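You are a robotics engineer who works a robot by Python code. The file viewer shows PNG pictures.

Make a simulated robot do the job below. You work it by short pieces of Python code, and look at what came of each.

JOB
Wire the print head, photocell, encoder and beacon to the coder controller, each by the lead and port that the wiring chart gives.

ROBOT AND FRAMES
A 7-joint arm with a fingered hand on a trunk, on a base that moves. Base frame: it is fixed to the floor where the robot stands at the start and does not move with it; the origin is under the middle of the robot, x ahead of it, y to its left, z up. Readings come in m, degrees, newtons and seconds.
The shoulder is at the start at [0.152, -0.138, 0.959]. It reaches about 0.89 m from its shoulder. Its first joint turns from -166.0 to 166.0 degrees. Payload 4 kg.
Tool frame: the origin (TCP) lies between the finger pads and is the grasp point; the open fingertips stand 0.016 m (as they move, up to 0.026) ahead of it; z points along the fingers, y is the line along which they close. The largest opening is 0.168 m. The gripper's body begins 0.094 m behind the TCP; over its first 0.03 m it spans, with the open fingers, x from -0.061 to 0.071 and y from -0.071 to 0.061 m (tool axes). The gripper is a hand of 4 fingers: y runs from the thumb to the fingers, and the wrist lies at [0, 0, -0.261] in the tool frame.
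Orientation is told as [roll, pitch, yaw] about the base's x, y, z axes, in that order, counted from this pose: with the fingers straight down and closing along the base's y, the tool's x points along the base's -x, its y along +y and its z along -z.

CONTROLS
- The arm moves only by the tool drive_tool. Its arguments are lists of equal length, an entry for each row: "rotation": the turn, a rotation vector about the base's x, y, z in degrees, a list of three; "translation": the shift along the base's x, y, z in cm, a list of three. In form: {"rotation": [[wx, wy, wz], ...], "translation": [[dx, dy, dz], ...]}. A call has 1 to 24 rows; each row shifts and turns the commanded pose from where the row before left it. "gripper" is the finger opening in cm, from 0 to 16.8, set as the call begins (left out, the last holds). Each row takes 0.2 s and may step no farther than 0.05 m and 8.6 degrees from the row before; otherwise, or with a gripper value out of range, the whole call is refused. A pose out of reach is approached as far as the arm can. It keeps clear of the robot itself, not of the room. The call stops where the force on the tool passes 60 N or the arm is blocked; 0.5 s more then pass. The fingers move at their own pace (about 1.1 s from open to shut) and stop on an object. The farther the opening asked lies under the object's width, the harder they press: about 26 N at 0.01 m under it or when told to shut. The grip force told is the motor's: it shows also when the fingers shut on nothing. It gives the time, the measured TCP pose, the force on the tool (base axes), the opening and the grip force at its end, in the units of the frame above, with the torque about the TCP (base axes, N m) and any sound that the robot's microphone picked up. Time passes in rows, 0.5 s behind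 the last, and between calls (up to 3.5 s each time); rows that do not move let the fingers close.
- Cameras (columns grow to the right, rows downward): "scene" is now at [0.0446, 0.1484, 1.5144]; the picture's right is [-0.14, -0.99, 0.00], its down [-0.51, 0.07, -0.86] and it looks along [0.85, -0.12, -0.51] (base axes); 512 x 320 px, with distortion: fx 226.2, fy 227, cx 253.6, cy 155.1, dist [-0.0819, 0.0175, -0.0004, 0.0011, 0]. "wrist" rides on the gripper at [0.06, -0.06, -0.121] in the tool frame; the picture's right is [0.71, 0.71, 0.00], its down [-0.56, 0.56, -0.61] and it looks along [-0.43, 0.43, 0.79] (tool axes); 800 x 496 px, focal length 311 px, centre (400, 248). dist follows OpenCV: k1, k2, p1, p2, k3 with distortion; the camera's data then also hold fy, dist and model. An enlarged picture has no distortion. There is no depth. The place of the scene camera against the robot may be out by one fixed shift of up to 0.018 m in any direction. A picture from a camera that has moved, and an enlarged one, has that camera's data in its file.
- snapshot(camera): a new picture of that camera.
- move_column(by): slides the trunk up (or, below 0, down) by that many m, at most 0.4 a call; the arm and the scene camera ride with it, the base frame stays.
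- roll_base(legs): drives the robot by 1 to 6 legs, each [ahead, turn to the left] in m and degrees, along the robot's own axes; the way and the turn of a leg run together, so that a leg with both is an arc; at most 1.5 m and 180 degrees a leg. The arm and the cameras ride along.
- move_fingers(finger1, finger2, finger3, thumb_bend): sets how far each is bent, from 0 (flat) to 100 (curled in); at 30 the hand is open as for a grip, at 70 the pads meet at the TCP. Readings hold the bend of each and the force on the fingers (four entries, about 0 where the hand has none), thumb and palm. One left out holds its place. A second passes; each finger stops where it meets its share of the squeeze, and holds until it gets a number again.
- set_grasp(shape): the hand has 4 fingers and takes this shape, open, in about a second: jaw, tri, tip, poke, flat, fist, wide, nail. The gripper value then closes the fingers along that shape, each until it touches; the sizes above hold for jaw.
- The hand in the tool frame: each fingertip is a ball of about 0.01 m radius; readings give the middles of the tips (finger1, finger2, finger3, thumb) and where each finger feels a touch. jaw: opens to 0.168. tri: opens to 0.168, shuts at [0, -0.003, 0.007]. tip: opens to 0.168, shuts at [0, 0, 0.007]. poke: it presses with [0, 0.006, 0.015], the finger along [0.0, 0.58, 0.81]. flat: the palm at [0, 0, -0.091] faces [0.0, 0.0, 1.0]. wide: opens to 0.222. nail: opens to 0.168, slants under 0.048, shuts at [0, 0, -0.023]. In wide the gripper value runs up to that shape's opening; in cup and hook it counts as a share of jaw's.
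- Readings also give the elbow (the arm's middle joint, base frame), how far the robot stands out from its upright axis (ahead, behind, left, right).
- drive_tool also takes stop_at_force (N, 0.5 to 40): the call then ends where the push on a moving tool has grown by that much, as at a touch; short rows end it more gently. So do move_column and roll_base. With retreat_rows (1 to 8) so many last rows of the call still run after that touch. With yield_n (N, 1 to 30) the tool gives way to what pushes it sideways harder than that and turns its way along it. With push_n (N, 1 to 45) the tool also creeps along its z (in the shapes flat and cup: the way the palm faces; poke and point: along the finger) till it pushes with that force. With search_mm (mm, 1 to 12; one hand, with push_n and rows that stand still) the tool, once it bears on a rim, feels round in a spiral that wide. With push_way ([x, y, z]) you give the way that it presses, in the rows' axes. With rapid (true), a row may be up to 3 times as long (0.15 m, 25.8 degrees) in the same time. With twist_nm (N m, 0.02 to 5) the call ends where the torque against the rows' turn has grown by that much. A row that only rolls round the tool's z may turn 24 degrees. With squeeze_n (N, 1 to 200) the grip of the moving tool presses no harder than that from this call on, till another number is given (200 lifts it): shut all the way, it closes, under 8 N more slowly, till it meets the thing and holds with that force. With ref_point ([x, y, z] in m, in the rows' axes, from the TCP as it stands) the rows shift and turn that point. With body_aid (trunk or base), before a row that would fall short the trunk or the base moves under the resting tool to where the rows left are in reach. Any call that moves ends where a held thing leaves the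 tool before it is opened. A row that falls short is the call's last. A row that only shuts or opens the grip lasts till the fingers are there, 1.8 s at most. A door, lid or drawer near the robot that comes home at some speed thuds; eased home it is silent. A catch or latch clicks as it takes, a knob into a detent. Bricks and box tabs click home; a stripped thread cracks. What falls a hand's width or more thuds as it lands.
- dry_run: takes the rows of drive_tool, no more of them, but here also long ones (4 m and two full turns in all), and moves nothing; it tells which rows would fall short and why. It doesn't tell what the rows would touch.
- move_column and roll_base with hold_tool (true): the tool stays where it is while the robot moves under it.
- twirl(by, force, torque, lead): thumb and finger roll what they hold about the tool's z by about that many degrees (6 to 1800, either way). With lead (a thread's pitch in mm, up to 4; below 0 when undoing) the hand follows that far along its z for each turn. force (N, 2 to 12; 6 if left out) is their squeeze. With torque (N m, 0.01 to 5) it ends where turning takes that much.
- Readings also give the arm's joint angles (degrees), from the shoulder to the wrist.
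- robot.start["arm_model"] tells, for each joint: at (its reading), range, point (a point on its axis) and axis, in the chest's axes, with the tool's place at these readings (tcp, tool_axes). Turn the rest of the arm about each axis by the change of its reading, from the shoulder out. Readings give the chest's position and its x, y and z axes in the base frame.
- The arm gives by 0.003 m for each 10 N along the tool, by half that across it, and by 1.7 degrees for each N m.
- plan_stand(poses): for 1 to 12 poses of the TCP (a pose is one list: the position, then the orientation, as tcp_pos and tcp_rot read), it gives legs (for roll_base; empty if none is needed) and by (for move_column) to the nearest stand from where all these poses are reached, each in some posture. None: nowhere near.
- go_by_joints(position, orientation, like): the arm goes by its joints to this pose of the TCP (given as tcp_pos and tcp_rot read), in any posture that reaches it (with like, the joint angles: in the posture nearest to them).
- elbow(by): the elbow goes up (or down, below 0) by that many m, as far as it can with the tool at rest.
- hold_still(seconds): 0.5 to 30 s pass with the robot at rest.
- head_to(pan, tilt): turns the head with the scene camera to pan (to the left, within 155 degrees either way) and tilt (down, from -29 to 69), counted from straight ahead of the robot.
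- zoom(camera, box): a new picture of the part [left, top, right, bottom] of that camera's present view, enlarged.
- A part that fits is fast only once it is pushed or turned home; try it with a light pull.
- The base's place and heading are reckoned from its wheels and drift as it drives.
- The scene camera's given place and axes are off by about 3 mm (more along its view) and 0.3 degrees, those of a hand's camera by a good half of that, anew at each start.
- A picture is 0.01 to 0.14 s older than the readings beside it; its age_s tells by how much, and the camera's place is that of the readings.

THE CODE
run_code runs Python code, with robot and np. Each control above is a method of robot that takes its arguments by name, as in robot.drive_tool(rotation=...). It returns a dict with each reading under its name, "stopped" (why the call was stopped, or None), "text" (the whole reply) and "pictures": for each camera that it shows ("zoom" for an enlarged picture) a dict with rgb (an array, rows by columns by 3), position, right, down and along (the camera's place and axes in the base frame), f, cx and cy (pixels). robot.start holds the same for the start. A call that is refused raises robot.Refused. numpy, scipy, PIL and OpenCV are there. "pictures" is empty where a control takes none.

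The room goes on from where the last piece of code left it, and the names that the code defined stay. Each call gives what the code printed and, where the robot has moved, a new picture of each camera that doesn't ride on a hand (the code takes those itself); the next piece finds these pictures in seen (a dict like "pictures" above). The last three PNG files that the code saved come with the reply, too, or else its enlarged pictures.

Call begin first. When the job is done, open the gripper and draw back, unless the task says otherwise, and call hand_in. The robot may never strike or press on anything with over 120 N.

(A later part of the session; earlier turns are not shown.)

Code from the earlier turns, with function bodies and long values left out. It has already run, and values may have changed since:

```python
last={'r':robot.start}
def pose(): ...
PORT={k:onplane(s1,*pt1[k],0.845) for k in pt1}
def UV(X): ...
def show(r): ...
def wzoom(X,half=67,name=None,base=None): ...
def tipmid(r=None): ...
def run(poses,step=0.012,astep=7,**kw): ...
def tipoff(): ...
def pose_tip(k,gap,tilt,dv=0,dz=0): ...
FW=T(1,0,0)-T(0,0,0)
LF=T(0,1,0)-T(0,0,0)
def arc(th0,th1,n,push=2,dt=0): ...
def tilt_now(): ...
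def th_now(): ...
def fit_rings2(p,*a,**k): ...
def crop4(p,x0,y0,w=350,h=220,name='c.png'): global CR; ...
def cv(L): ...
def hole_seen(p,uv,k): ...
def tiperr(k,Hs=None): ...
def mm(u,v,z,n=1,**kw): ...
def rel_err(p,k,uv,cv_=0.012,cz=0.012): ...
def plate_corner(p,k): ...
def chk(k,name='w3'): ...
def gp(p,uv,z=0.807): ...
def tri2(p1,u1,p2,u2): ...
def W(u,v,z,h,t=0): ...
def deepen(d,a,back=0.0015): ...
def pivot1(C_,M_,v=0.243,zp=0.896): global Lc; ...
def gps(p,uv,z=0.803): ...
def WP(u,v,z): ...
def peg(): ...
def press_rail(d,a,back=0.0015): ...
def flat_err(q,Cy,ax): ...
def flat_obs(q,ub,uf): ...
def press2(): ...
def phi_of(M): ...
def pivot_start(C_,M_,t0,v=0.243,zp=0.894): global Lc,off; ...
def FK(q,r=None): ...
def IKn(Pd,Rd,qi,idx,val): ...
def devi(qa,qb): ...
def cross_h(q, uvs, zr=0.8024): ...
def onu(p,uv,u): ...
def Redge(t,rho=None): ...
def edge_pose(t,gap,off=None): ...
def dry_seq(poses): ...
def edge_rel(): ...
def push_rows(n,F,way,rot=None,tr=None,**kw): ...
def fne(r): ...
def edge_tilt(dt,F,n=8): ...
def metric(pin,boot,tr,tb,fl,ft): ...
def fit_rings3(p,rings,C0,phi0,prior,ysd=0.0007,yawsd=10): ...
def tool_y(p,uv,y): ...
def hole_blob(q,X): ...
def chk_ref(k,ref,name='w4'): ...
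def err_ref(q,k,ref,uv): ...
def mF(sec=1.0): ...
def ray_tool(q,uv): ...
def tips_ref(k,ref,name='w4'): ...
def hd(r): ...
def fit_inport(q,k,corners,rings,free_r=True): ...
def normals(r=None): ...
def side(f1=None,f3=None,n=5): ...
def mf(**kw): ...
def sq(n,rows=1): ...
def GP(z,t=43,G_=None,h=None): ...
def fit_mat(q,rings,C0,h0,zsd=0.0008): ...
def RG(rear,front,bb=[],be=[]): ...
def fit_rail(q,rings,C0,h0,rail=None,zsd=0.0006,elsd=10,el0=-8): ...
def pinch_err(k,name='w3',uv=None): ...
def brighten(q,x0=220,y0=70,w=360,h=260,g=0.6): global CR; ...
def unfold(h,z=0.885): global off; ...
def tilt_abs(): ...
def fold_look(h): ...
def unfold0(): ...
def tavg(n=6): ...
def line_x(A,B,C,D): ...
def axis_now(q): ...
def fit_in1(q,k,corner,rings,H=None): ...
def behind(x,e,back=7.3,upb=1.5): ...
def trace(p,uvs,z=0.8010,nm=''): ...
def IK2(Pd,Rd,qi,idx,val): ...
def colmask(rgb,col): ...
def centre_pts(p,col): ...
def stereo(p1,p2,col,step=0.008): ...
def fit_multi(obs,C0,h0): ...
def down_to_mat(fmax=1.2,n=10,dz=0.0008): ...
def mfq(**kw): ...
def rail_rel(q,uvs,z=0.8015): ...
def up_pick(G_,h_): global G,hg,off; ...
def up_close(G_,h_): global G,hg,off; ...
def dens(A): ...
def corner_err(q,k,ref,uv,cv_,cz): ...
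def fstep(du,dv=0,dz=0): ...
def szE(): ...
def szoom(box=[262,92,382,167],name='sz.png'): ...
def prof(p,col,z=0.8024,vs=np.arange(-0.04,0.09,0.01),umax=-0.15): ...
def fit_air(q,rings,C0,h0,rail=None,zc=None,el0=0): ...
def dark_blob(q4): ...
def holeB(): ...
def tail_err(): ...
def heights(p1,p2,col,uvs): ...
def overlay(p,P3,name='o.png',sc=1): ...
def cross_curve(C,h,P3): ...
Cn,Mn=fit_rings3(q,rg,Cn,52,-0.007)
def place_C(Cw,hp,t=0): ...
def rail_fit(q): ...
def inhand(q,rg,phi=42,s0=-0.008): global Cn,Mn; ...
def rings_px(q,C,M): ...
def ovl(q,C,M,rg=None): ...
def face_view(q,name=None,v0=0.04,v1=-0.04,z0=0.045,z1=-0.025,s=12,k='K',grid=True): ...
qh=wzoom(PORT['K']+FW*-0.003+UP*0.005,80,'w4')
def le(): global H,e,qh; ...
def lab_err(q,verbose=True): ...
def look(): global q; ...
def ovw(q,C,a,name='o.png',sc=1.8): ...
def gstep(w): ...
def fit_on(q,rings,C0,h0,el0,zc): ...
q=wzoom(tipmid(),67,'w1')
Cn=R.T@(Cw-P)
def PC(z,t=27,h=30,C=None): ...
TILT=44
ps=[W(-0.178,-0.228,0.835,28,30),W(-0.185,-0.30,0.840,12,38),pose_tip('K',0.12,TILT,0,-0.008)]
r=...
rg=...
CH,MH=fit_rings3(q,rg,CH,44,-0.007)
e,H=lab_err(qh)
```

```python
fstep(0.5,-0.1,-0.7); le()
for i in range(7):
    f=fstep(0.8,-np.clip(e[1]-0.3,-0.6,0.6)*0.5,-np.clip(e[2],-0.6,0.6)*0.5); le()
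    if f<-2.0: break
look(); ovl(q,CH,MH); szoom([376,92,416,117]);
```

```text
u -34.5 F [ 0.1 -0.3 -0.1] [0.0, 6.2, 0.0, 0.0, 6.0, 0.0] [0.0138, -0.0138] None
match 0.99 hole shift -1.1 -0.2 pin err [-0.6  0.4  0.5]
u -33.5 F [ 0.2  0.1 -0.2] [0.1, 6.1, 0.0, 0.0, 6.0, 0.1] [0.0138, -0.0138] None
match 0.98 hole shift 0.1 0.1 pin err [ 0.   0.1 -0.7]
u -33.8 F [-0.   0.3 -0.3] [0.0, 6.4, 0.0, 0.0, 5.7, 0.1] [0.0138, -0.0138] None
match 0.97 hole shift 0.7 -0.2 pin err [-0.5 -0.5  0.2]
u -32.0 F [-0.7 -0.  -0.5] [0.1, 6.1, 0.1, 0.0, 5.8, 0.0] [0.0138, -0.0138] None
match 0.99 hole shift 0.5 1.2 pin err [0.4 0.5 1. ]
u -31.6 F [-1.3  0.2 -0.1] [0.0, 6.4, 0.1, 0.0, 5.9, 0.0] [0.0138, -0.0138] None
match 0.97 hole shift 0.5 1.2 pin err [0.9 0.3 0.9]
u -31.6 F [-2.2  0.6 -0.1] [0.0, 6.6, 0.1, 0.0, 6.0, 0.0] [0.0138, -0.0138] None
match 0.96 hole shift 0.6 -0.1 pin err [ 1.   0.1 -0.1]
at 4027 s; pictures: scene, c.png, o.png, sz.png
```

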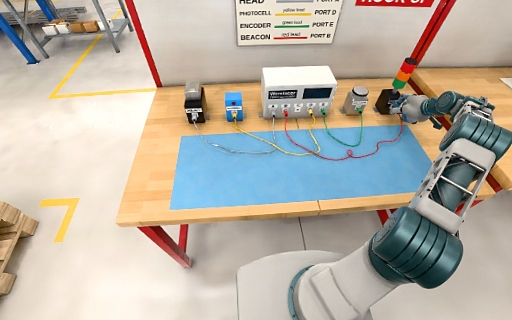

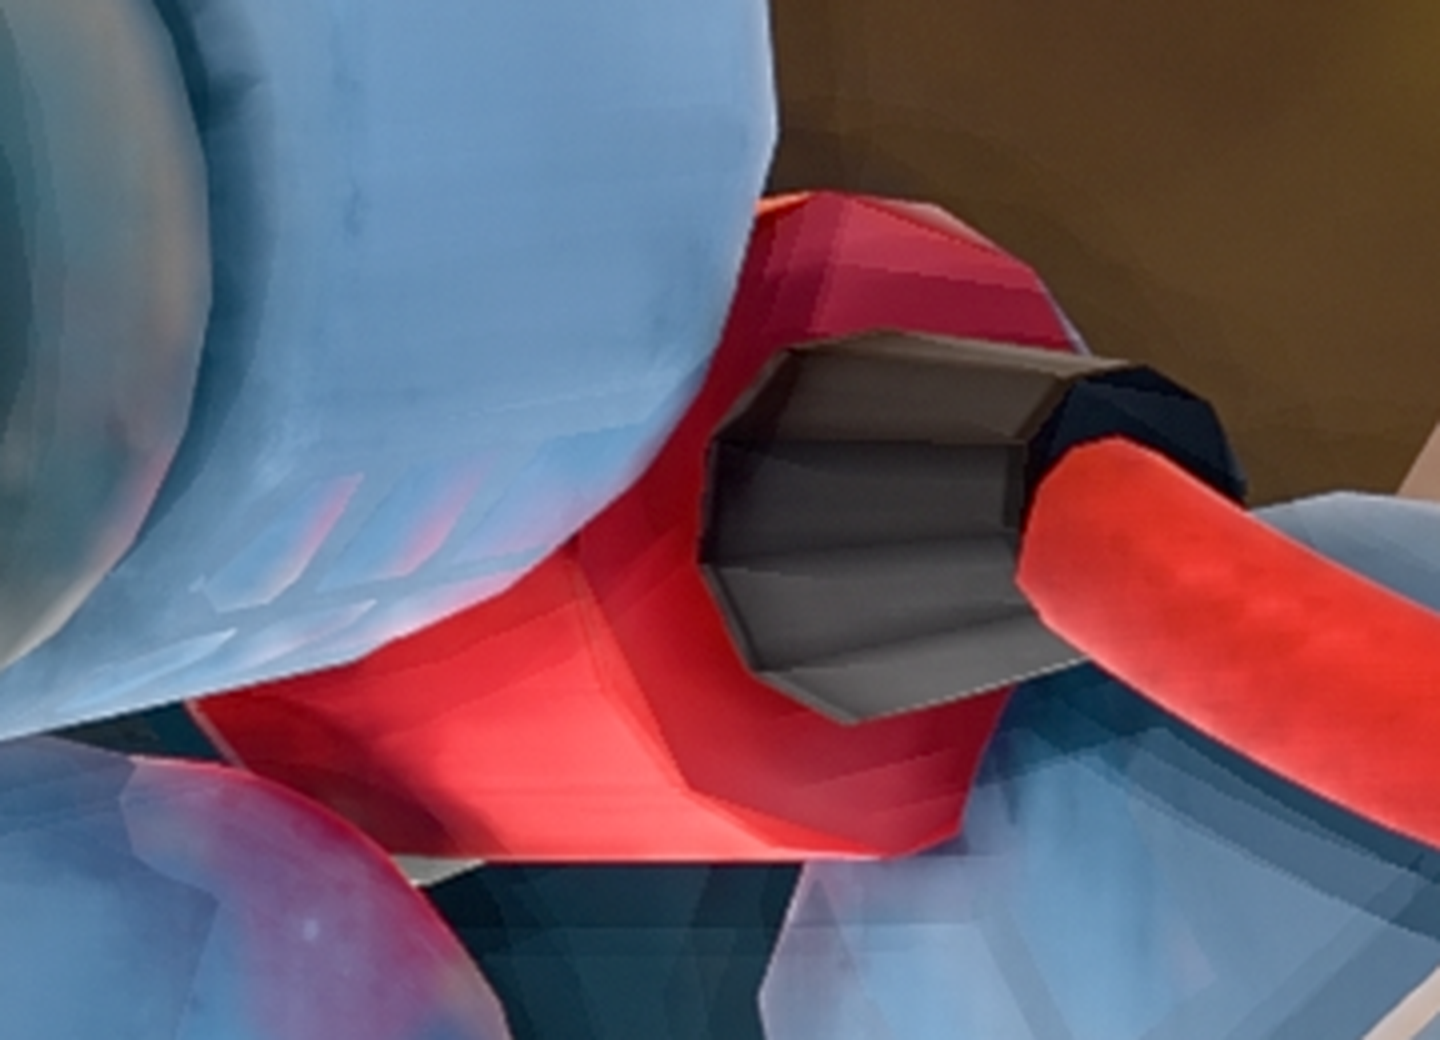

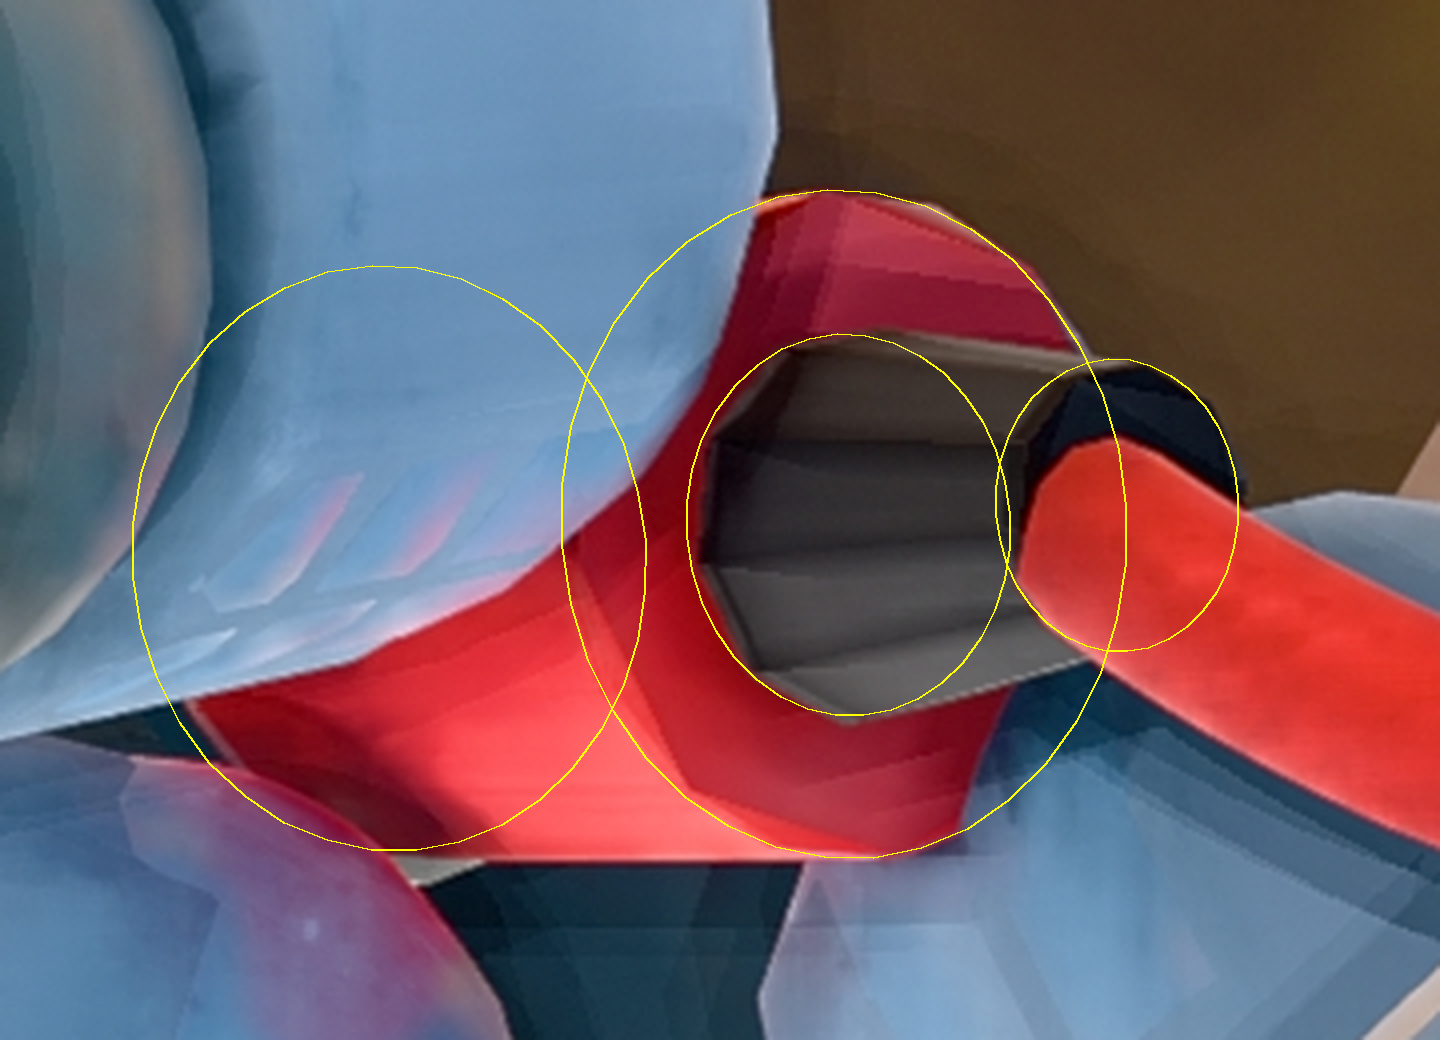

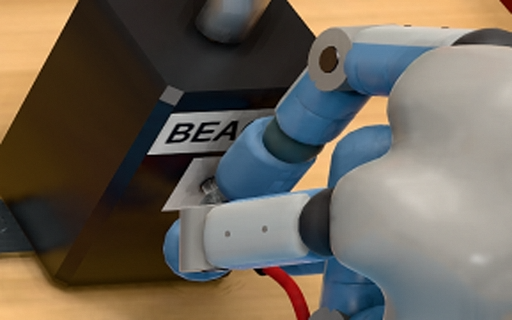

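```python
for i in range(5):
    f=fstep(0.6); le(); print(last['r']['touch'])
    if f<-3.8: break
for dv,dz in [(0.7,0),(-1.4,0),(0.7,0.7),(0,-1.4),(0,0.7)]:
    f=fstep(0.3 if f>-4 else 0,dv,dz)
le(); look(); ovl(q,CH,MH); szoom([376,92,416,117]);
```

```text
u -30.9 F [-3.1  0.6 -0.2] [0.0, 6.6, 0.1, 0.0, 6.0, 0.1] [0.0138, -0.0138] None
match 0.94 hole shift 1.2 1.1 pin err [ 1.6 -0.2 -0. ]
[None, [0.0008, 0.0069, 0.0087], None, [0.0014, -0.0076, 0.0091]]
u -29.9 F [-4.   0.5 -0.2] [0.0, 7.0, 0.1, 0.0, 6.1, 0.0] [0.0138, -0.0138] None
match 0.92 hole shift 0.5 0.0 pin err [ 1.9 -0.6  0.3]
[None, [0.0011, 0.0068, 0.0084], None, [0.001, -0.0068, 0.008]]
u -30.5 F [-3.3 -0.1  0.2] [0.0, 6.5, 0.1, 0.1, 6.5, 0.1] [0.0138, -0.0138] None
u -30.1 F [-3.3  0.6  0.2] [0.0, 6.9, 0.1, 0.1, 6.5, 0.0] [0.0138, -0.0136] None
u -29.6 F [-2.5 -0.3 -0. ] [0.1, 6.6, 0.0, 0.0, 6.7, 0.1] [0.0144, -0.0139] None
u -28.7 F [-3.1 -0.   0.5] [0.1, 6.7, 0.4, 0.0, 6.8, 0.1] [0.0147, -0.0139] None
u -28.3 F [-3.   0.  -0.3] [0.1, 6.9, 0.1, 0.1, 6.6, 0.1] [0.0147, -0.0139] None
match 0.94 hole shift -0.5 -0.6 pin err [ 4.   0.  -0.7]
at 4034 s; pictures: scene, c.png, o.png, sz.png
```

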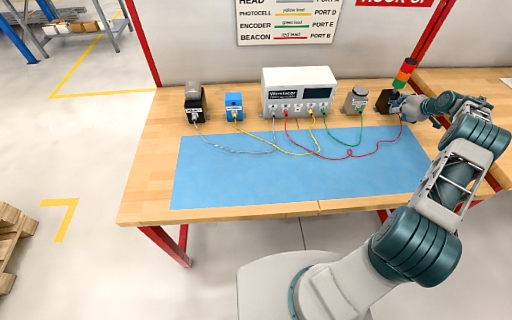

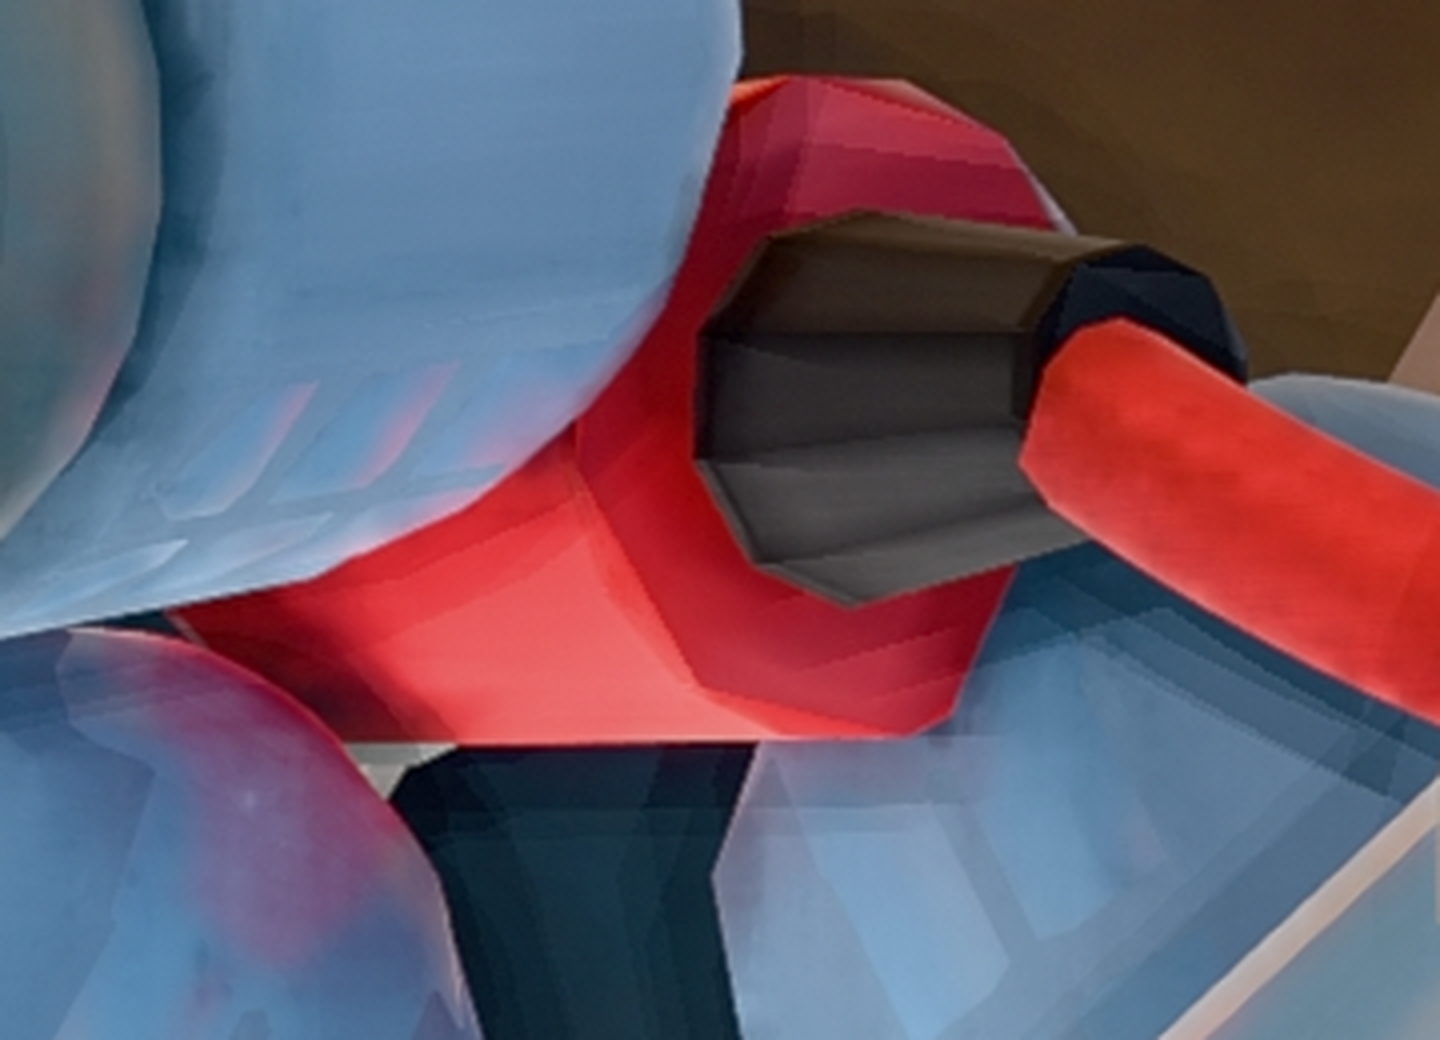

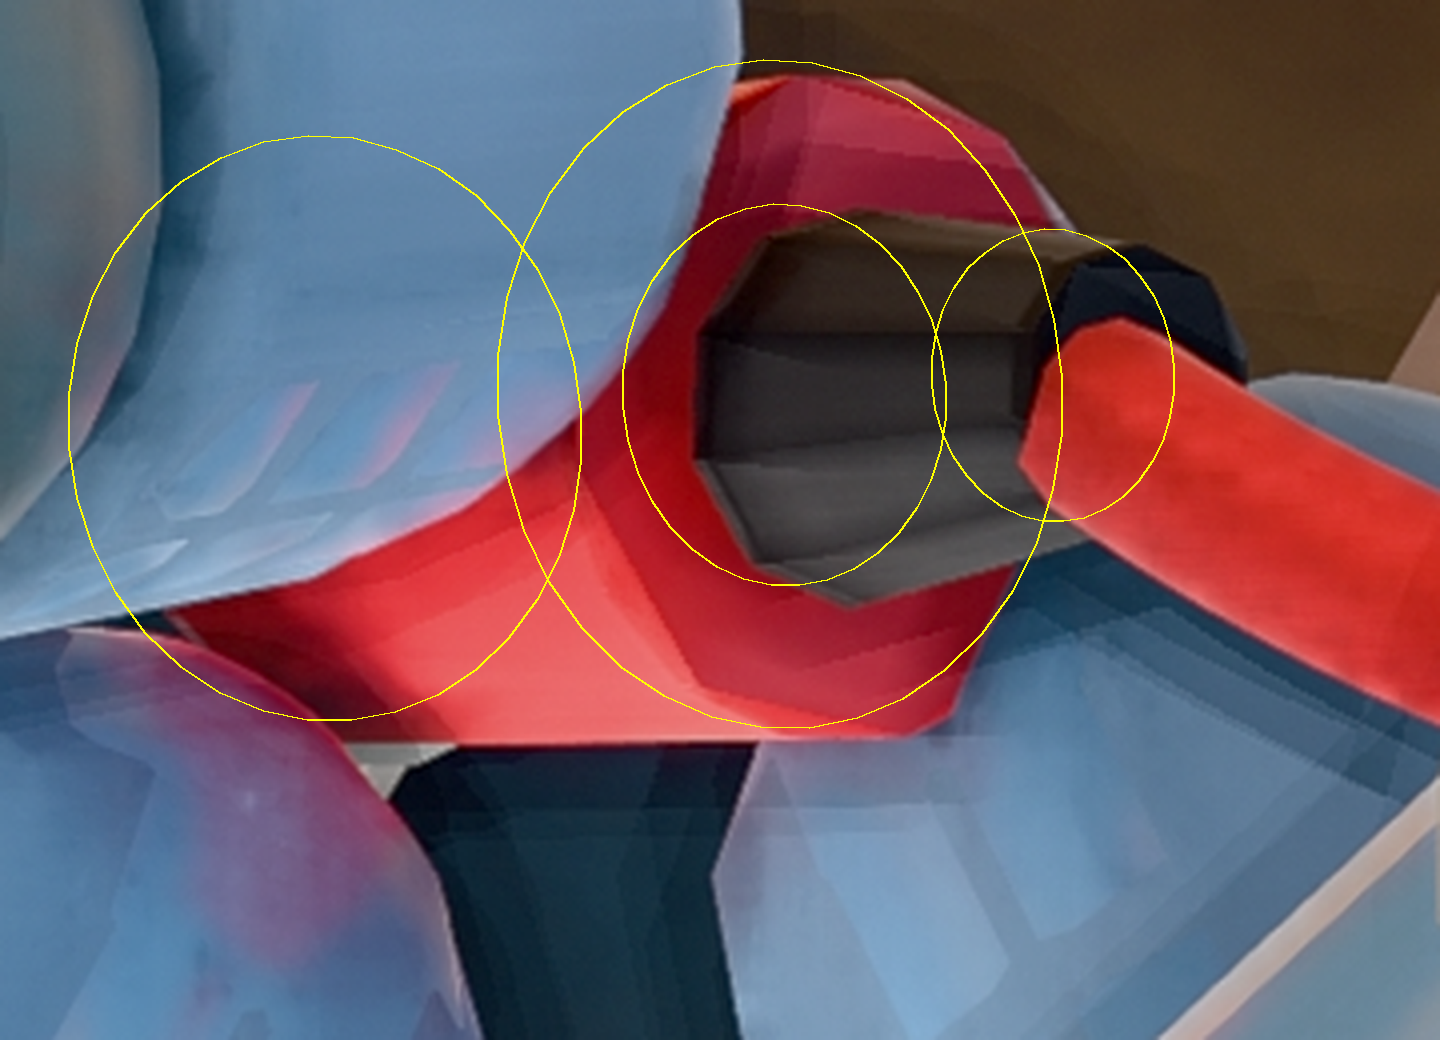

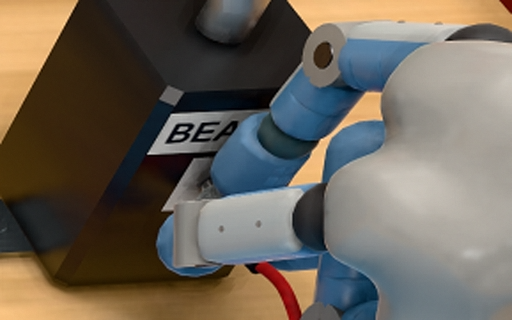

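```python
rg=RG(cv([(730,107),(800,76),(903,80),(1003,138),(1072,232),(950,718),(905,737),(795,735),(680,690),(600,580),(570,470)]),cv([(168,612),(200,645),(400,743)]),cv([(870,210),(768,235),(697,330),(695,460),(752,563),(850,605)]),cv([(1142,245),(1068,260),(1015,328),(1012,420),(1212,278),(1245,360)]))
inhand(q,rg,44,-0.006); x=fit_in1(q,'K',None,rg,H=H)
P,R=q['tcp']; print('pin rel hole',((UV(P+R@(Cn+Mn[:,0]*0.027))-UV(H))*1e3).round(1))
```

```text
rms 0.8 [ 0.1  0.3 -0.1  0.3] C [-0.0034  0.0007  0.0132] pitch 43.5 yaw -1.4 pinch s -5.4 off 1.3 pin [-0.023  -0.      0.0318]
pinch centre rel plug s,lat,up [-6.7 -0.8  2.1]
depth 1.4 yaw -1.1 pitch 0.8 rms 1.4 tips s -4.3 lat 0.2 up 0.8
pin rel hole [ 2.5  0.6 -0.5]
at 4034 s; pictures: none, as the robot has not moved
```

```python
fstep(-0.7,0,0.3)
mfq(finger2=72); print(last['r']['finger forces'])
le(); look(); ovl(q,Cn,Mn)
```

```text
u -28.3 F [-3.5 -0.1 -0.2] [0.0, 6.7, 0.1, 0.0, 6.7, 0.1] [0.0147, -0.0139] None
 b 67.0 69.0 tips [0.0147, 0.0094] [-0.0139, 0.0076] ff 7.7 7.4 touch [[0.0007, 0.0084, 0.0092], [0.0013, -0.006, 0.0091]] F [-1.0, -0.4, -0.9] z 0.8575
[0.0, 7.7, 0.0, 0.1, 7.4, 0.0]
match 0.92 hole shift -1.3 1.2 pin err [ 5.8  0.9 -0.9]
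at 4037 s; pictures: scene, fa.png, c.png, o.png
```

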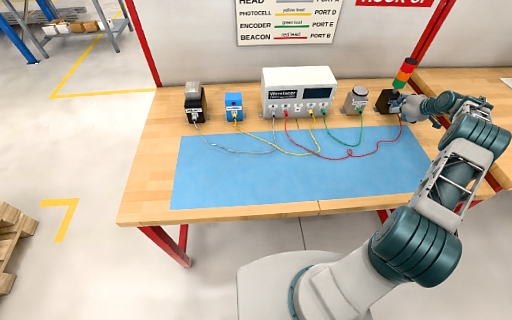

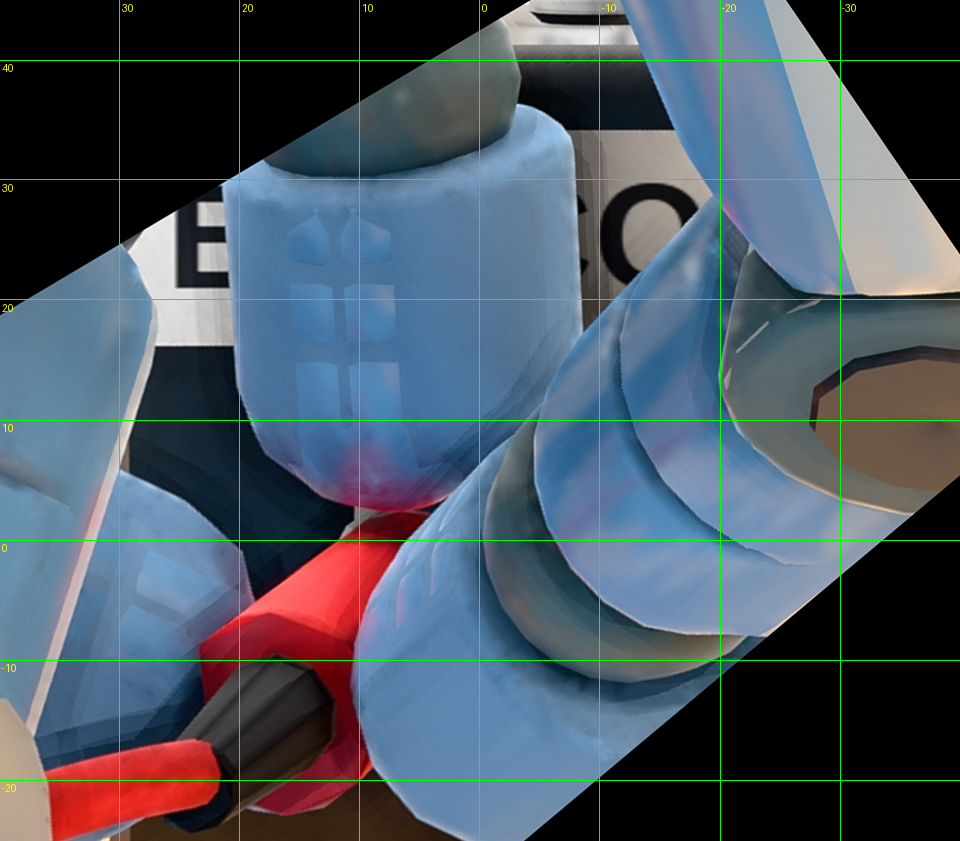

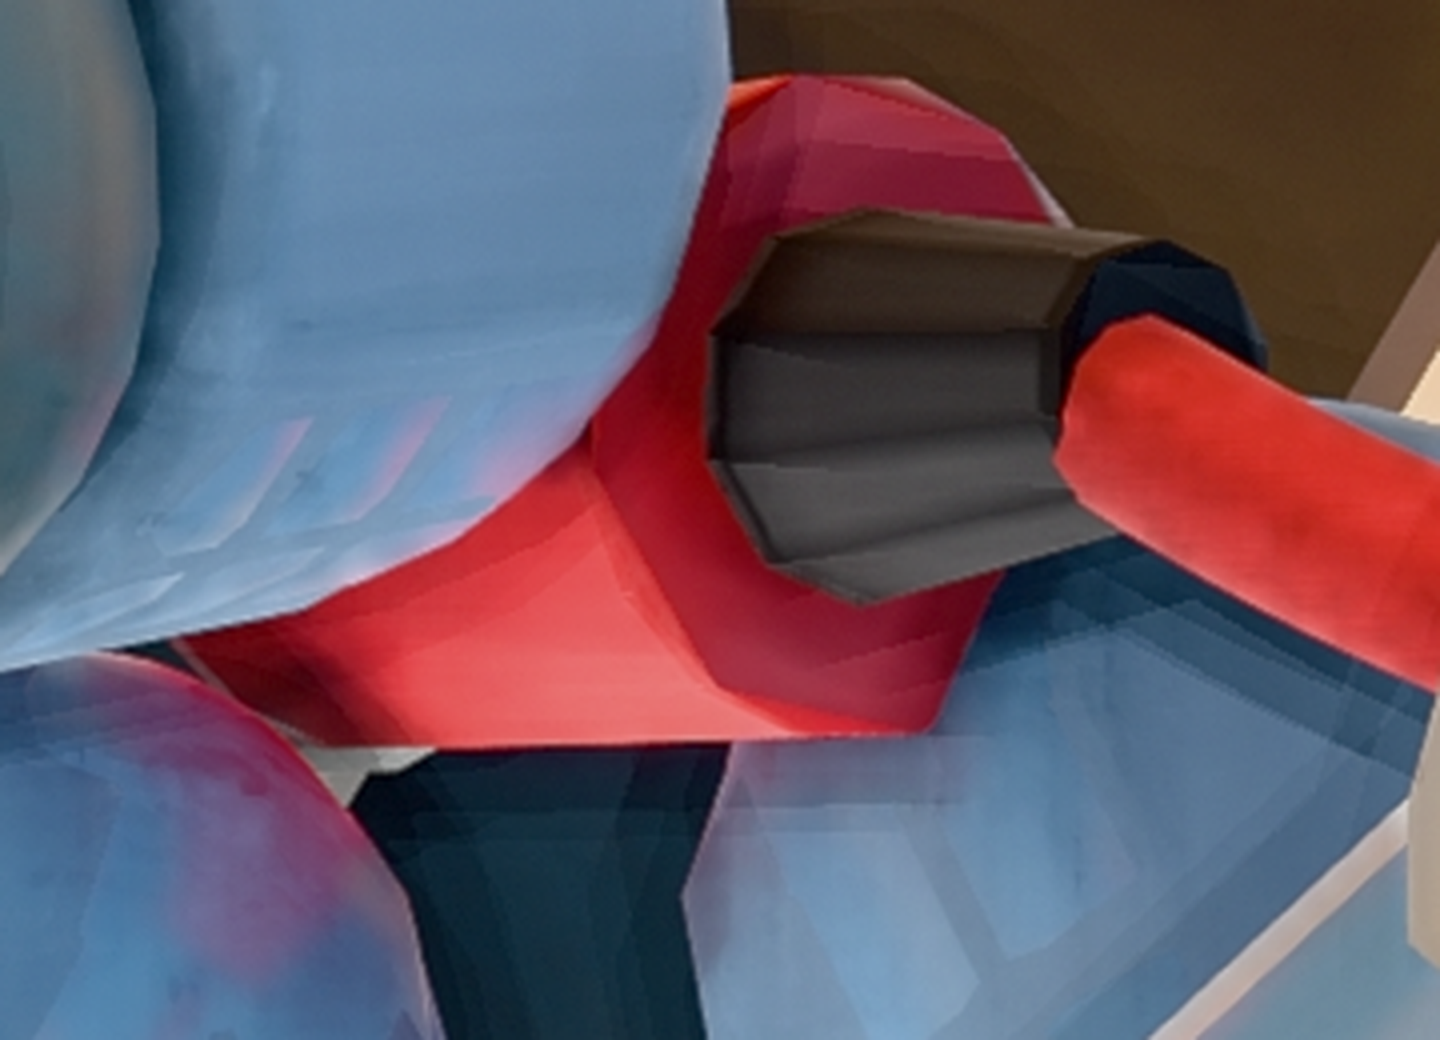

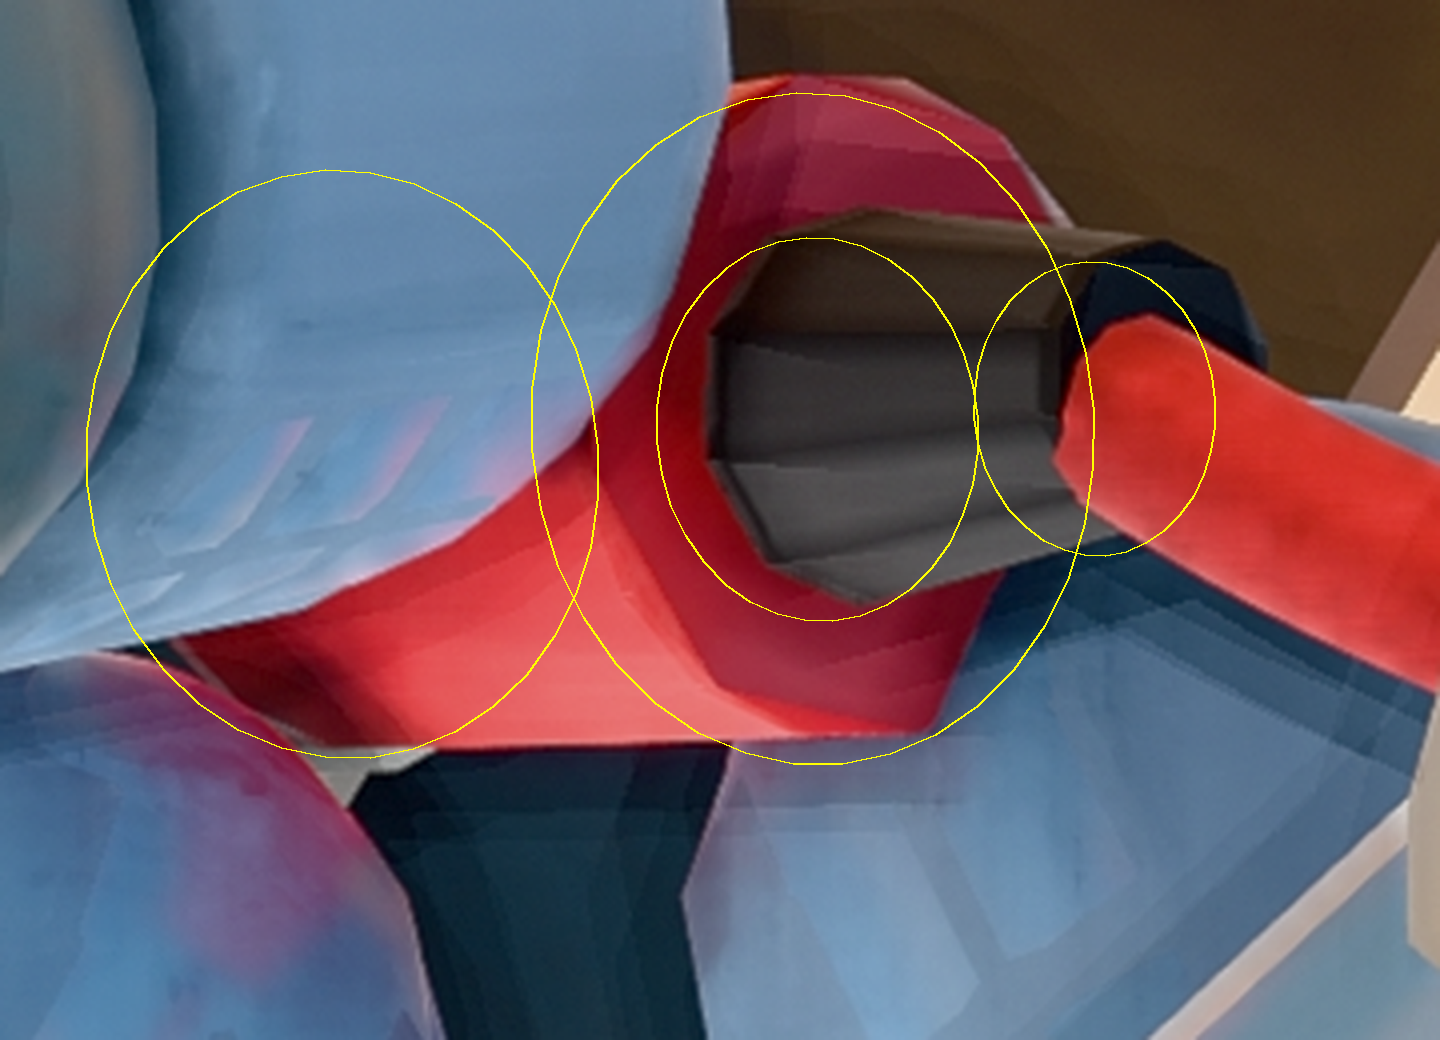

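```python
rg=RG(cv([(727,110),(800,75),(903,78),(1000,133),(1070,225),(932,725),(810,733),(700,680),(625,590),(583,470)]),cv([(172,640),(215,690),(325,746),(380,748)]),cv([(872,208),(772,235),(710,330),(708,460),(768,562),(862,605)]),cv([(1165,240),(1090,258),(1040,325),(1040,415),(1228,270),(1265,350)]))
inhand(q,rg,43,-0.005); x=fit_in1(q,'K',None,rg,H=H)
P,R=q['tcp']; print('pin rel hole',((UV(P+R@(Cn+Mn[:,0]*0.027))-UV(H))*1e3).round(1))
ft=np.array(last['r']['fingertips']); print('f3 tip u',UV(P+R@ft[2])[0])
qq=wzoom(PORT['K']-FW*0.015,67,'w1'); szoom([380,95,410,114]);
```

```text
rms 0.6 [ 0.2  0.5 -0.3 -0.1] C [-0.0029  0.0009  0.0136] pitch 41.9 yaw -2.8 pinch s -5.2 off 2.1 pin [-0.023  -0.0004  0.0316]
pinch centre rel plug s,lat,up [-6.5 -1.2  3. ]
depth 2.3 yaw -2.9 pitch 2.4 rms 1.5 tips s -3.4 lat 0.3 up 1.2
pin rel hole [ 4.2  1.1 -0.6]
f3 tip u -0.014440222621533355
at 4037 s; pictures: w1.png, sz.png
```

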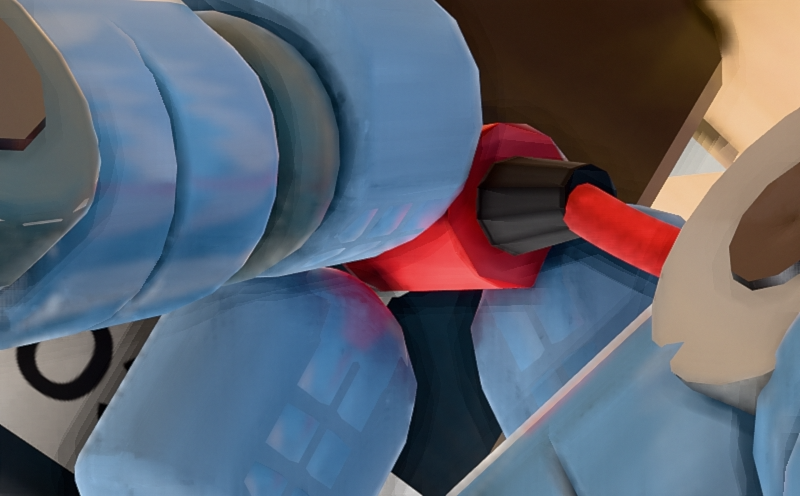

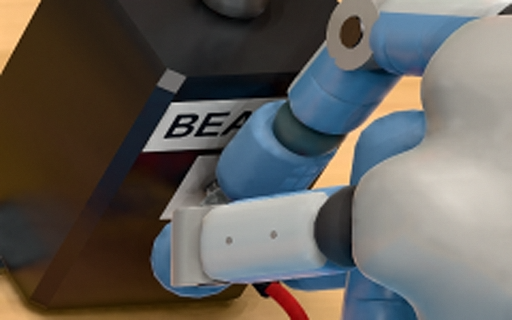

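```python
f=fstep(0.4,-0.7,0.7)
f=fstep(0.5 if f>-2.5 else 0,-0.5,0.5)
for dv,dz in [(0,0),(-0.5,0.4),(0.5,-0.4),(0.4,0.4),(-0.4,-0.4)]:
    f=fstep(0.4 if f>-2.7 else 0,dv,dz)
print(last['r']['touch'])
le(); look()
```

```text
u -27.9 F [-0.8  0.6 -0.2] [0.0, 6.8, 0.1, 0.0, 5.7, 0.1] [0.0143, -0.0139] None
u -29.1 F [-1.8  1.5 -0.6] [0.0, 7.2, 0.0, 0.0, 5.7, 0.0] [0.0145, -0.0139] None
u -28.9 F [-2.9  0.7 -0.6] [0.0, 7.1, 0.0, 0.1, 6.2, 0.0] [0.0145, -0.0139] None
u -28.0 F [-1.3  0.6 -0.4] [0.0, 6.7, 0.0, 0.0, 6.2, 0.0] [0.0145, -0.0139] None
u -29.0 F [-2.1  1.  -0.4] [0.1, 7.1, 0.0, 0.1, 6.2, 0.0] [0.0145, -0.0139] None
u -28.6 F [-2.6  0.3 -0.7] [0.0, 6.7, 0.1, 0.0, 6.4, 0.0] [0.0145, -0.0139] None
u -28.6 F [-3.3  0.6  0. ] [0.0, 7.2, 0.0, 0.0, 6.2, 0.1] [0.0145, -0.0139] None
[None, [0.0009, 0.0075, 0.0093], None, [0.0008, -0.0066, 0.0076]]
match 0.75 hole shift -0.8 0.7 pin err [ 4.7 -0.1  1.8]
at 4043 s; pictures: scene, fa.png, c.png
```

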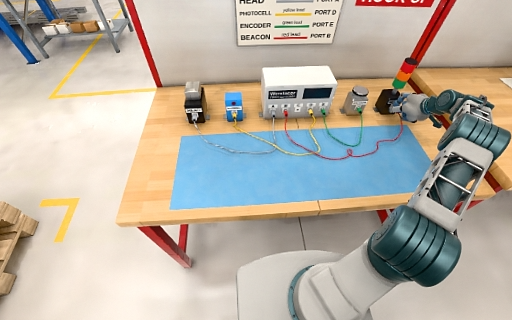

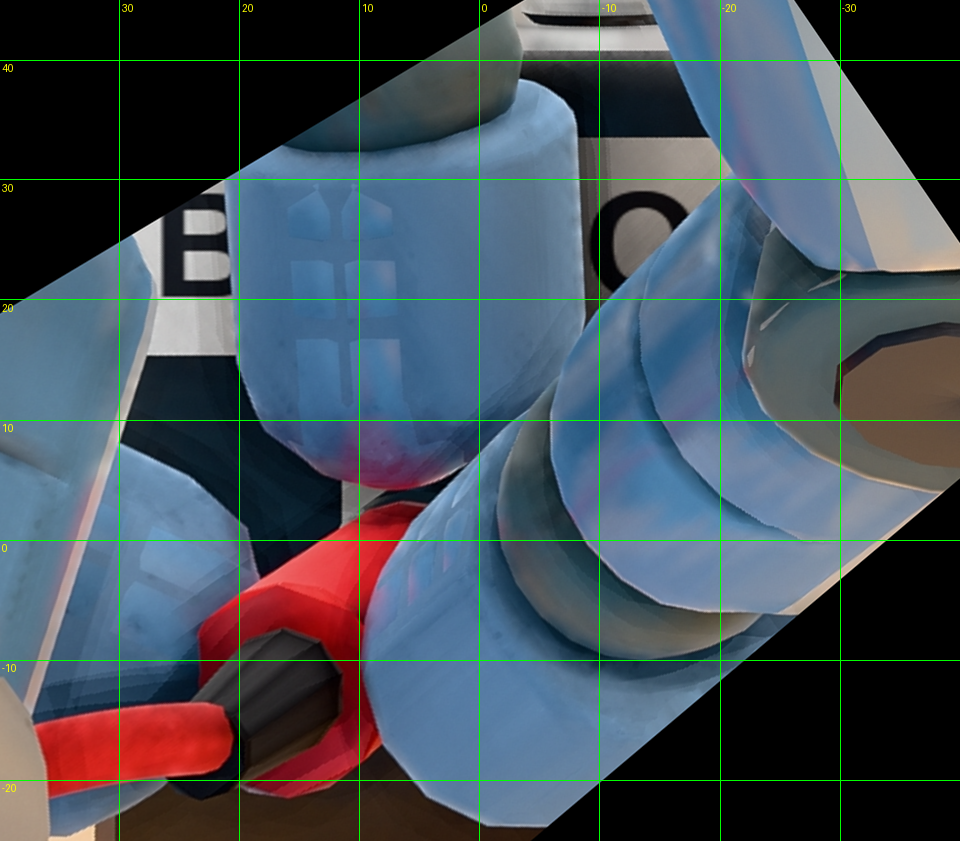

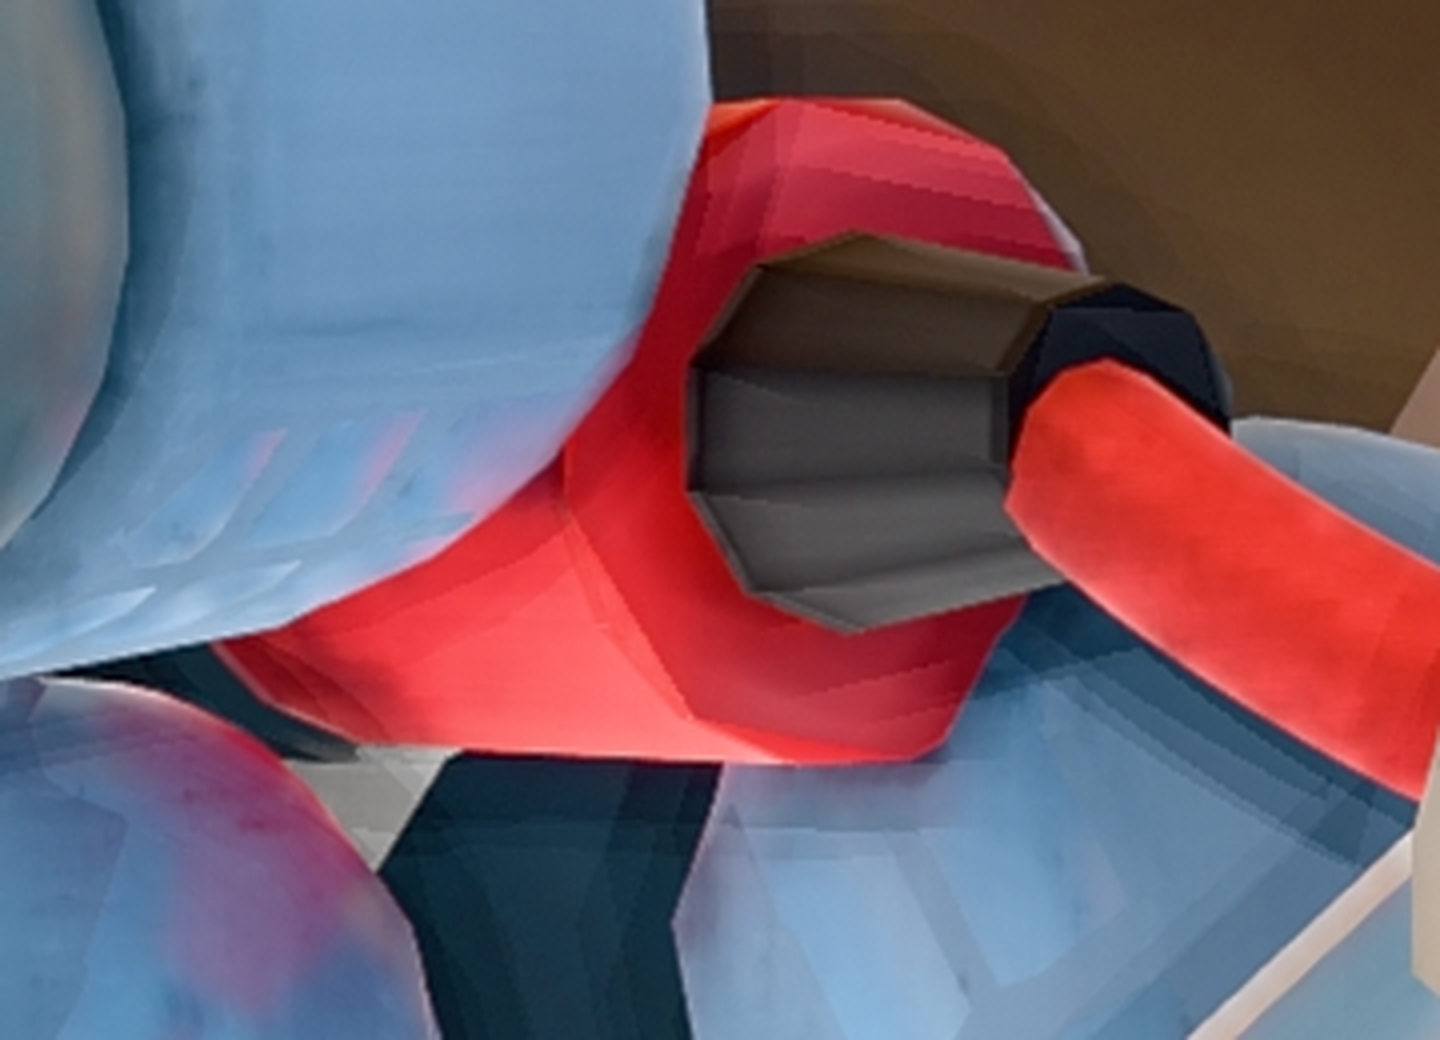

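```python
rg=RG(cv([(708,135),(782,99),(900,100),(1000,150),(1080,250),(1025,600),(945,745),(915,760),(795,763),(690,720),(605,620),(560,510)]),cv([(212,647),(260,700),(360,744),(420,749)]),cv([(855,231),(755,266),(688,368),(686,490),(748,595),(845,633)]),cv([(1120,283),(1045,305),(997,375),(993,465),(1190,312),(1230,390)]))
inhand(q,rg,45,-0.005); x=fit_in1(q,'K',None,rg,H=H)
P,R=q['tcp']; print('pin rel hole',((UV(P+R@(Cn+Mn[:,0]*0.027))-UV(H))*1e3).round(1))
ft=np.array(last['r']['fingertips']); print('f3 tip u',UV(P+R@ft[2])[0])
```

```text
rms 1.8 [ 0.2  0.6 -0.2 -0.8] C [-0.0029  0.0008  0.0144] pitch 45.4 yaw -1.6 pinch s -6.5 off 2.4 pin [-0.0218  0.0001  0.0336]
pinch centre rel plug s,lat,up [-7.2 -1.   3.1]
depth 2.9 yaw -1.7 pitch -1.4 rms 2.8 tips s -5.8 lat -0.3 up 2.2
pin rel hole [ 3.7  0.6 -0.2]
f3 tip u -0.015479737399531025
at 4043 s; pictures: none, as the robot has not moved
```

```python
def pitch_about(deg,du=0,n=5):
    # deg>0: tail down (about the hole)
    P,R=pose(); ref=(PORT['K']+FW*0.001)-P; w=(-LF*deg)
    r=robot.drive_tool(rotation=[w.tolist()]+[[0,0,0]]*n,translation=[(FW*du*0.1).tolist()]+[[0,0,0]]*n,ref_point=ref.tolist()); last['r']=r; hd(r)
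    F=np.array(r.get('mean force') or r['force']); print('tips u %.1f z %.1f'%(UV(tipmid())[0]*1e3,tipmid()[2]*1e3),'F',np.round([F@FW,F@LF,F[2]],2),r['finger forces'],r['stopped']); return F@FW,F[2]
fu,fz=pitch_about(0.0)
tot=0
for i in range(6):
    fu,fz=pitch_about(1.5,0.3 if fu>-2.0 else 0); tot+=1.5
    if fz>1.1: break
print(tot); look(); le()
```

```text
tips u -28.6 z 853.2 F [-3.07  0.91 -0.18] [0.0, 7.1, 0.1, 0.0, 6.2, 0.0] None
tips u -28.9 z 851.6 F [-3.1   1.14 -0.35] [0.0, 7.3, 0.0, 0.0, 6.2, 0.0] None
tips u -27.6 z 851.0 F [-3.33  0.67 -0.37] [0.0, 7.3, 0.0, 0.1, 6.4, 0.1] None
tips u -27.9 z 850.2 F [-1.85 -0.07 -0.26] [0.0, 6.7, 0.1, 0.1, 6.6, 0.0] None
tips u -27.9 z 848.6 F [-3.29  0.58 -0.09] [0.0, 7.3, 0.0, 0.1, 6.4, 0.0] None
tips u -26.2 z 848.0 F [-3.64  0.93  0.5 ] [0.1, 7.7, 0.1, 0.0, 6.7, 0.1] None
tips u -27.4 z 848.0 F [-3.02  0.92  0.92] [0.0, 7.6, 0.0, 0.1, 6.9, 0.0] None
9.0
match 0.95 hole shift 1.2 0.4 pin err [ 6.  -0.7  1.7]
at 4052 s; pictures: scene, c.png, fa.png
```

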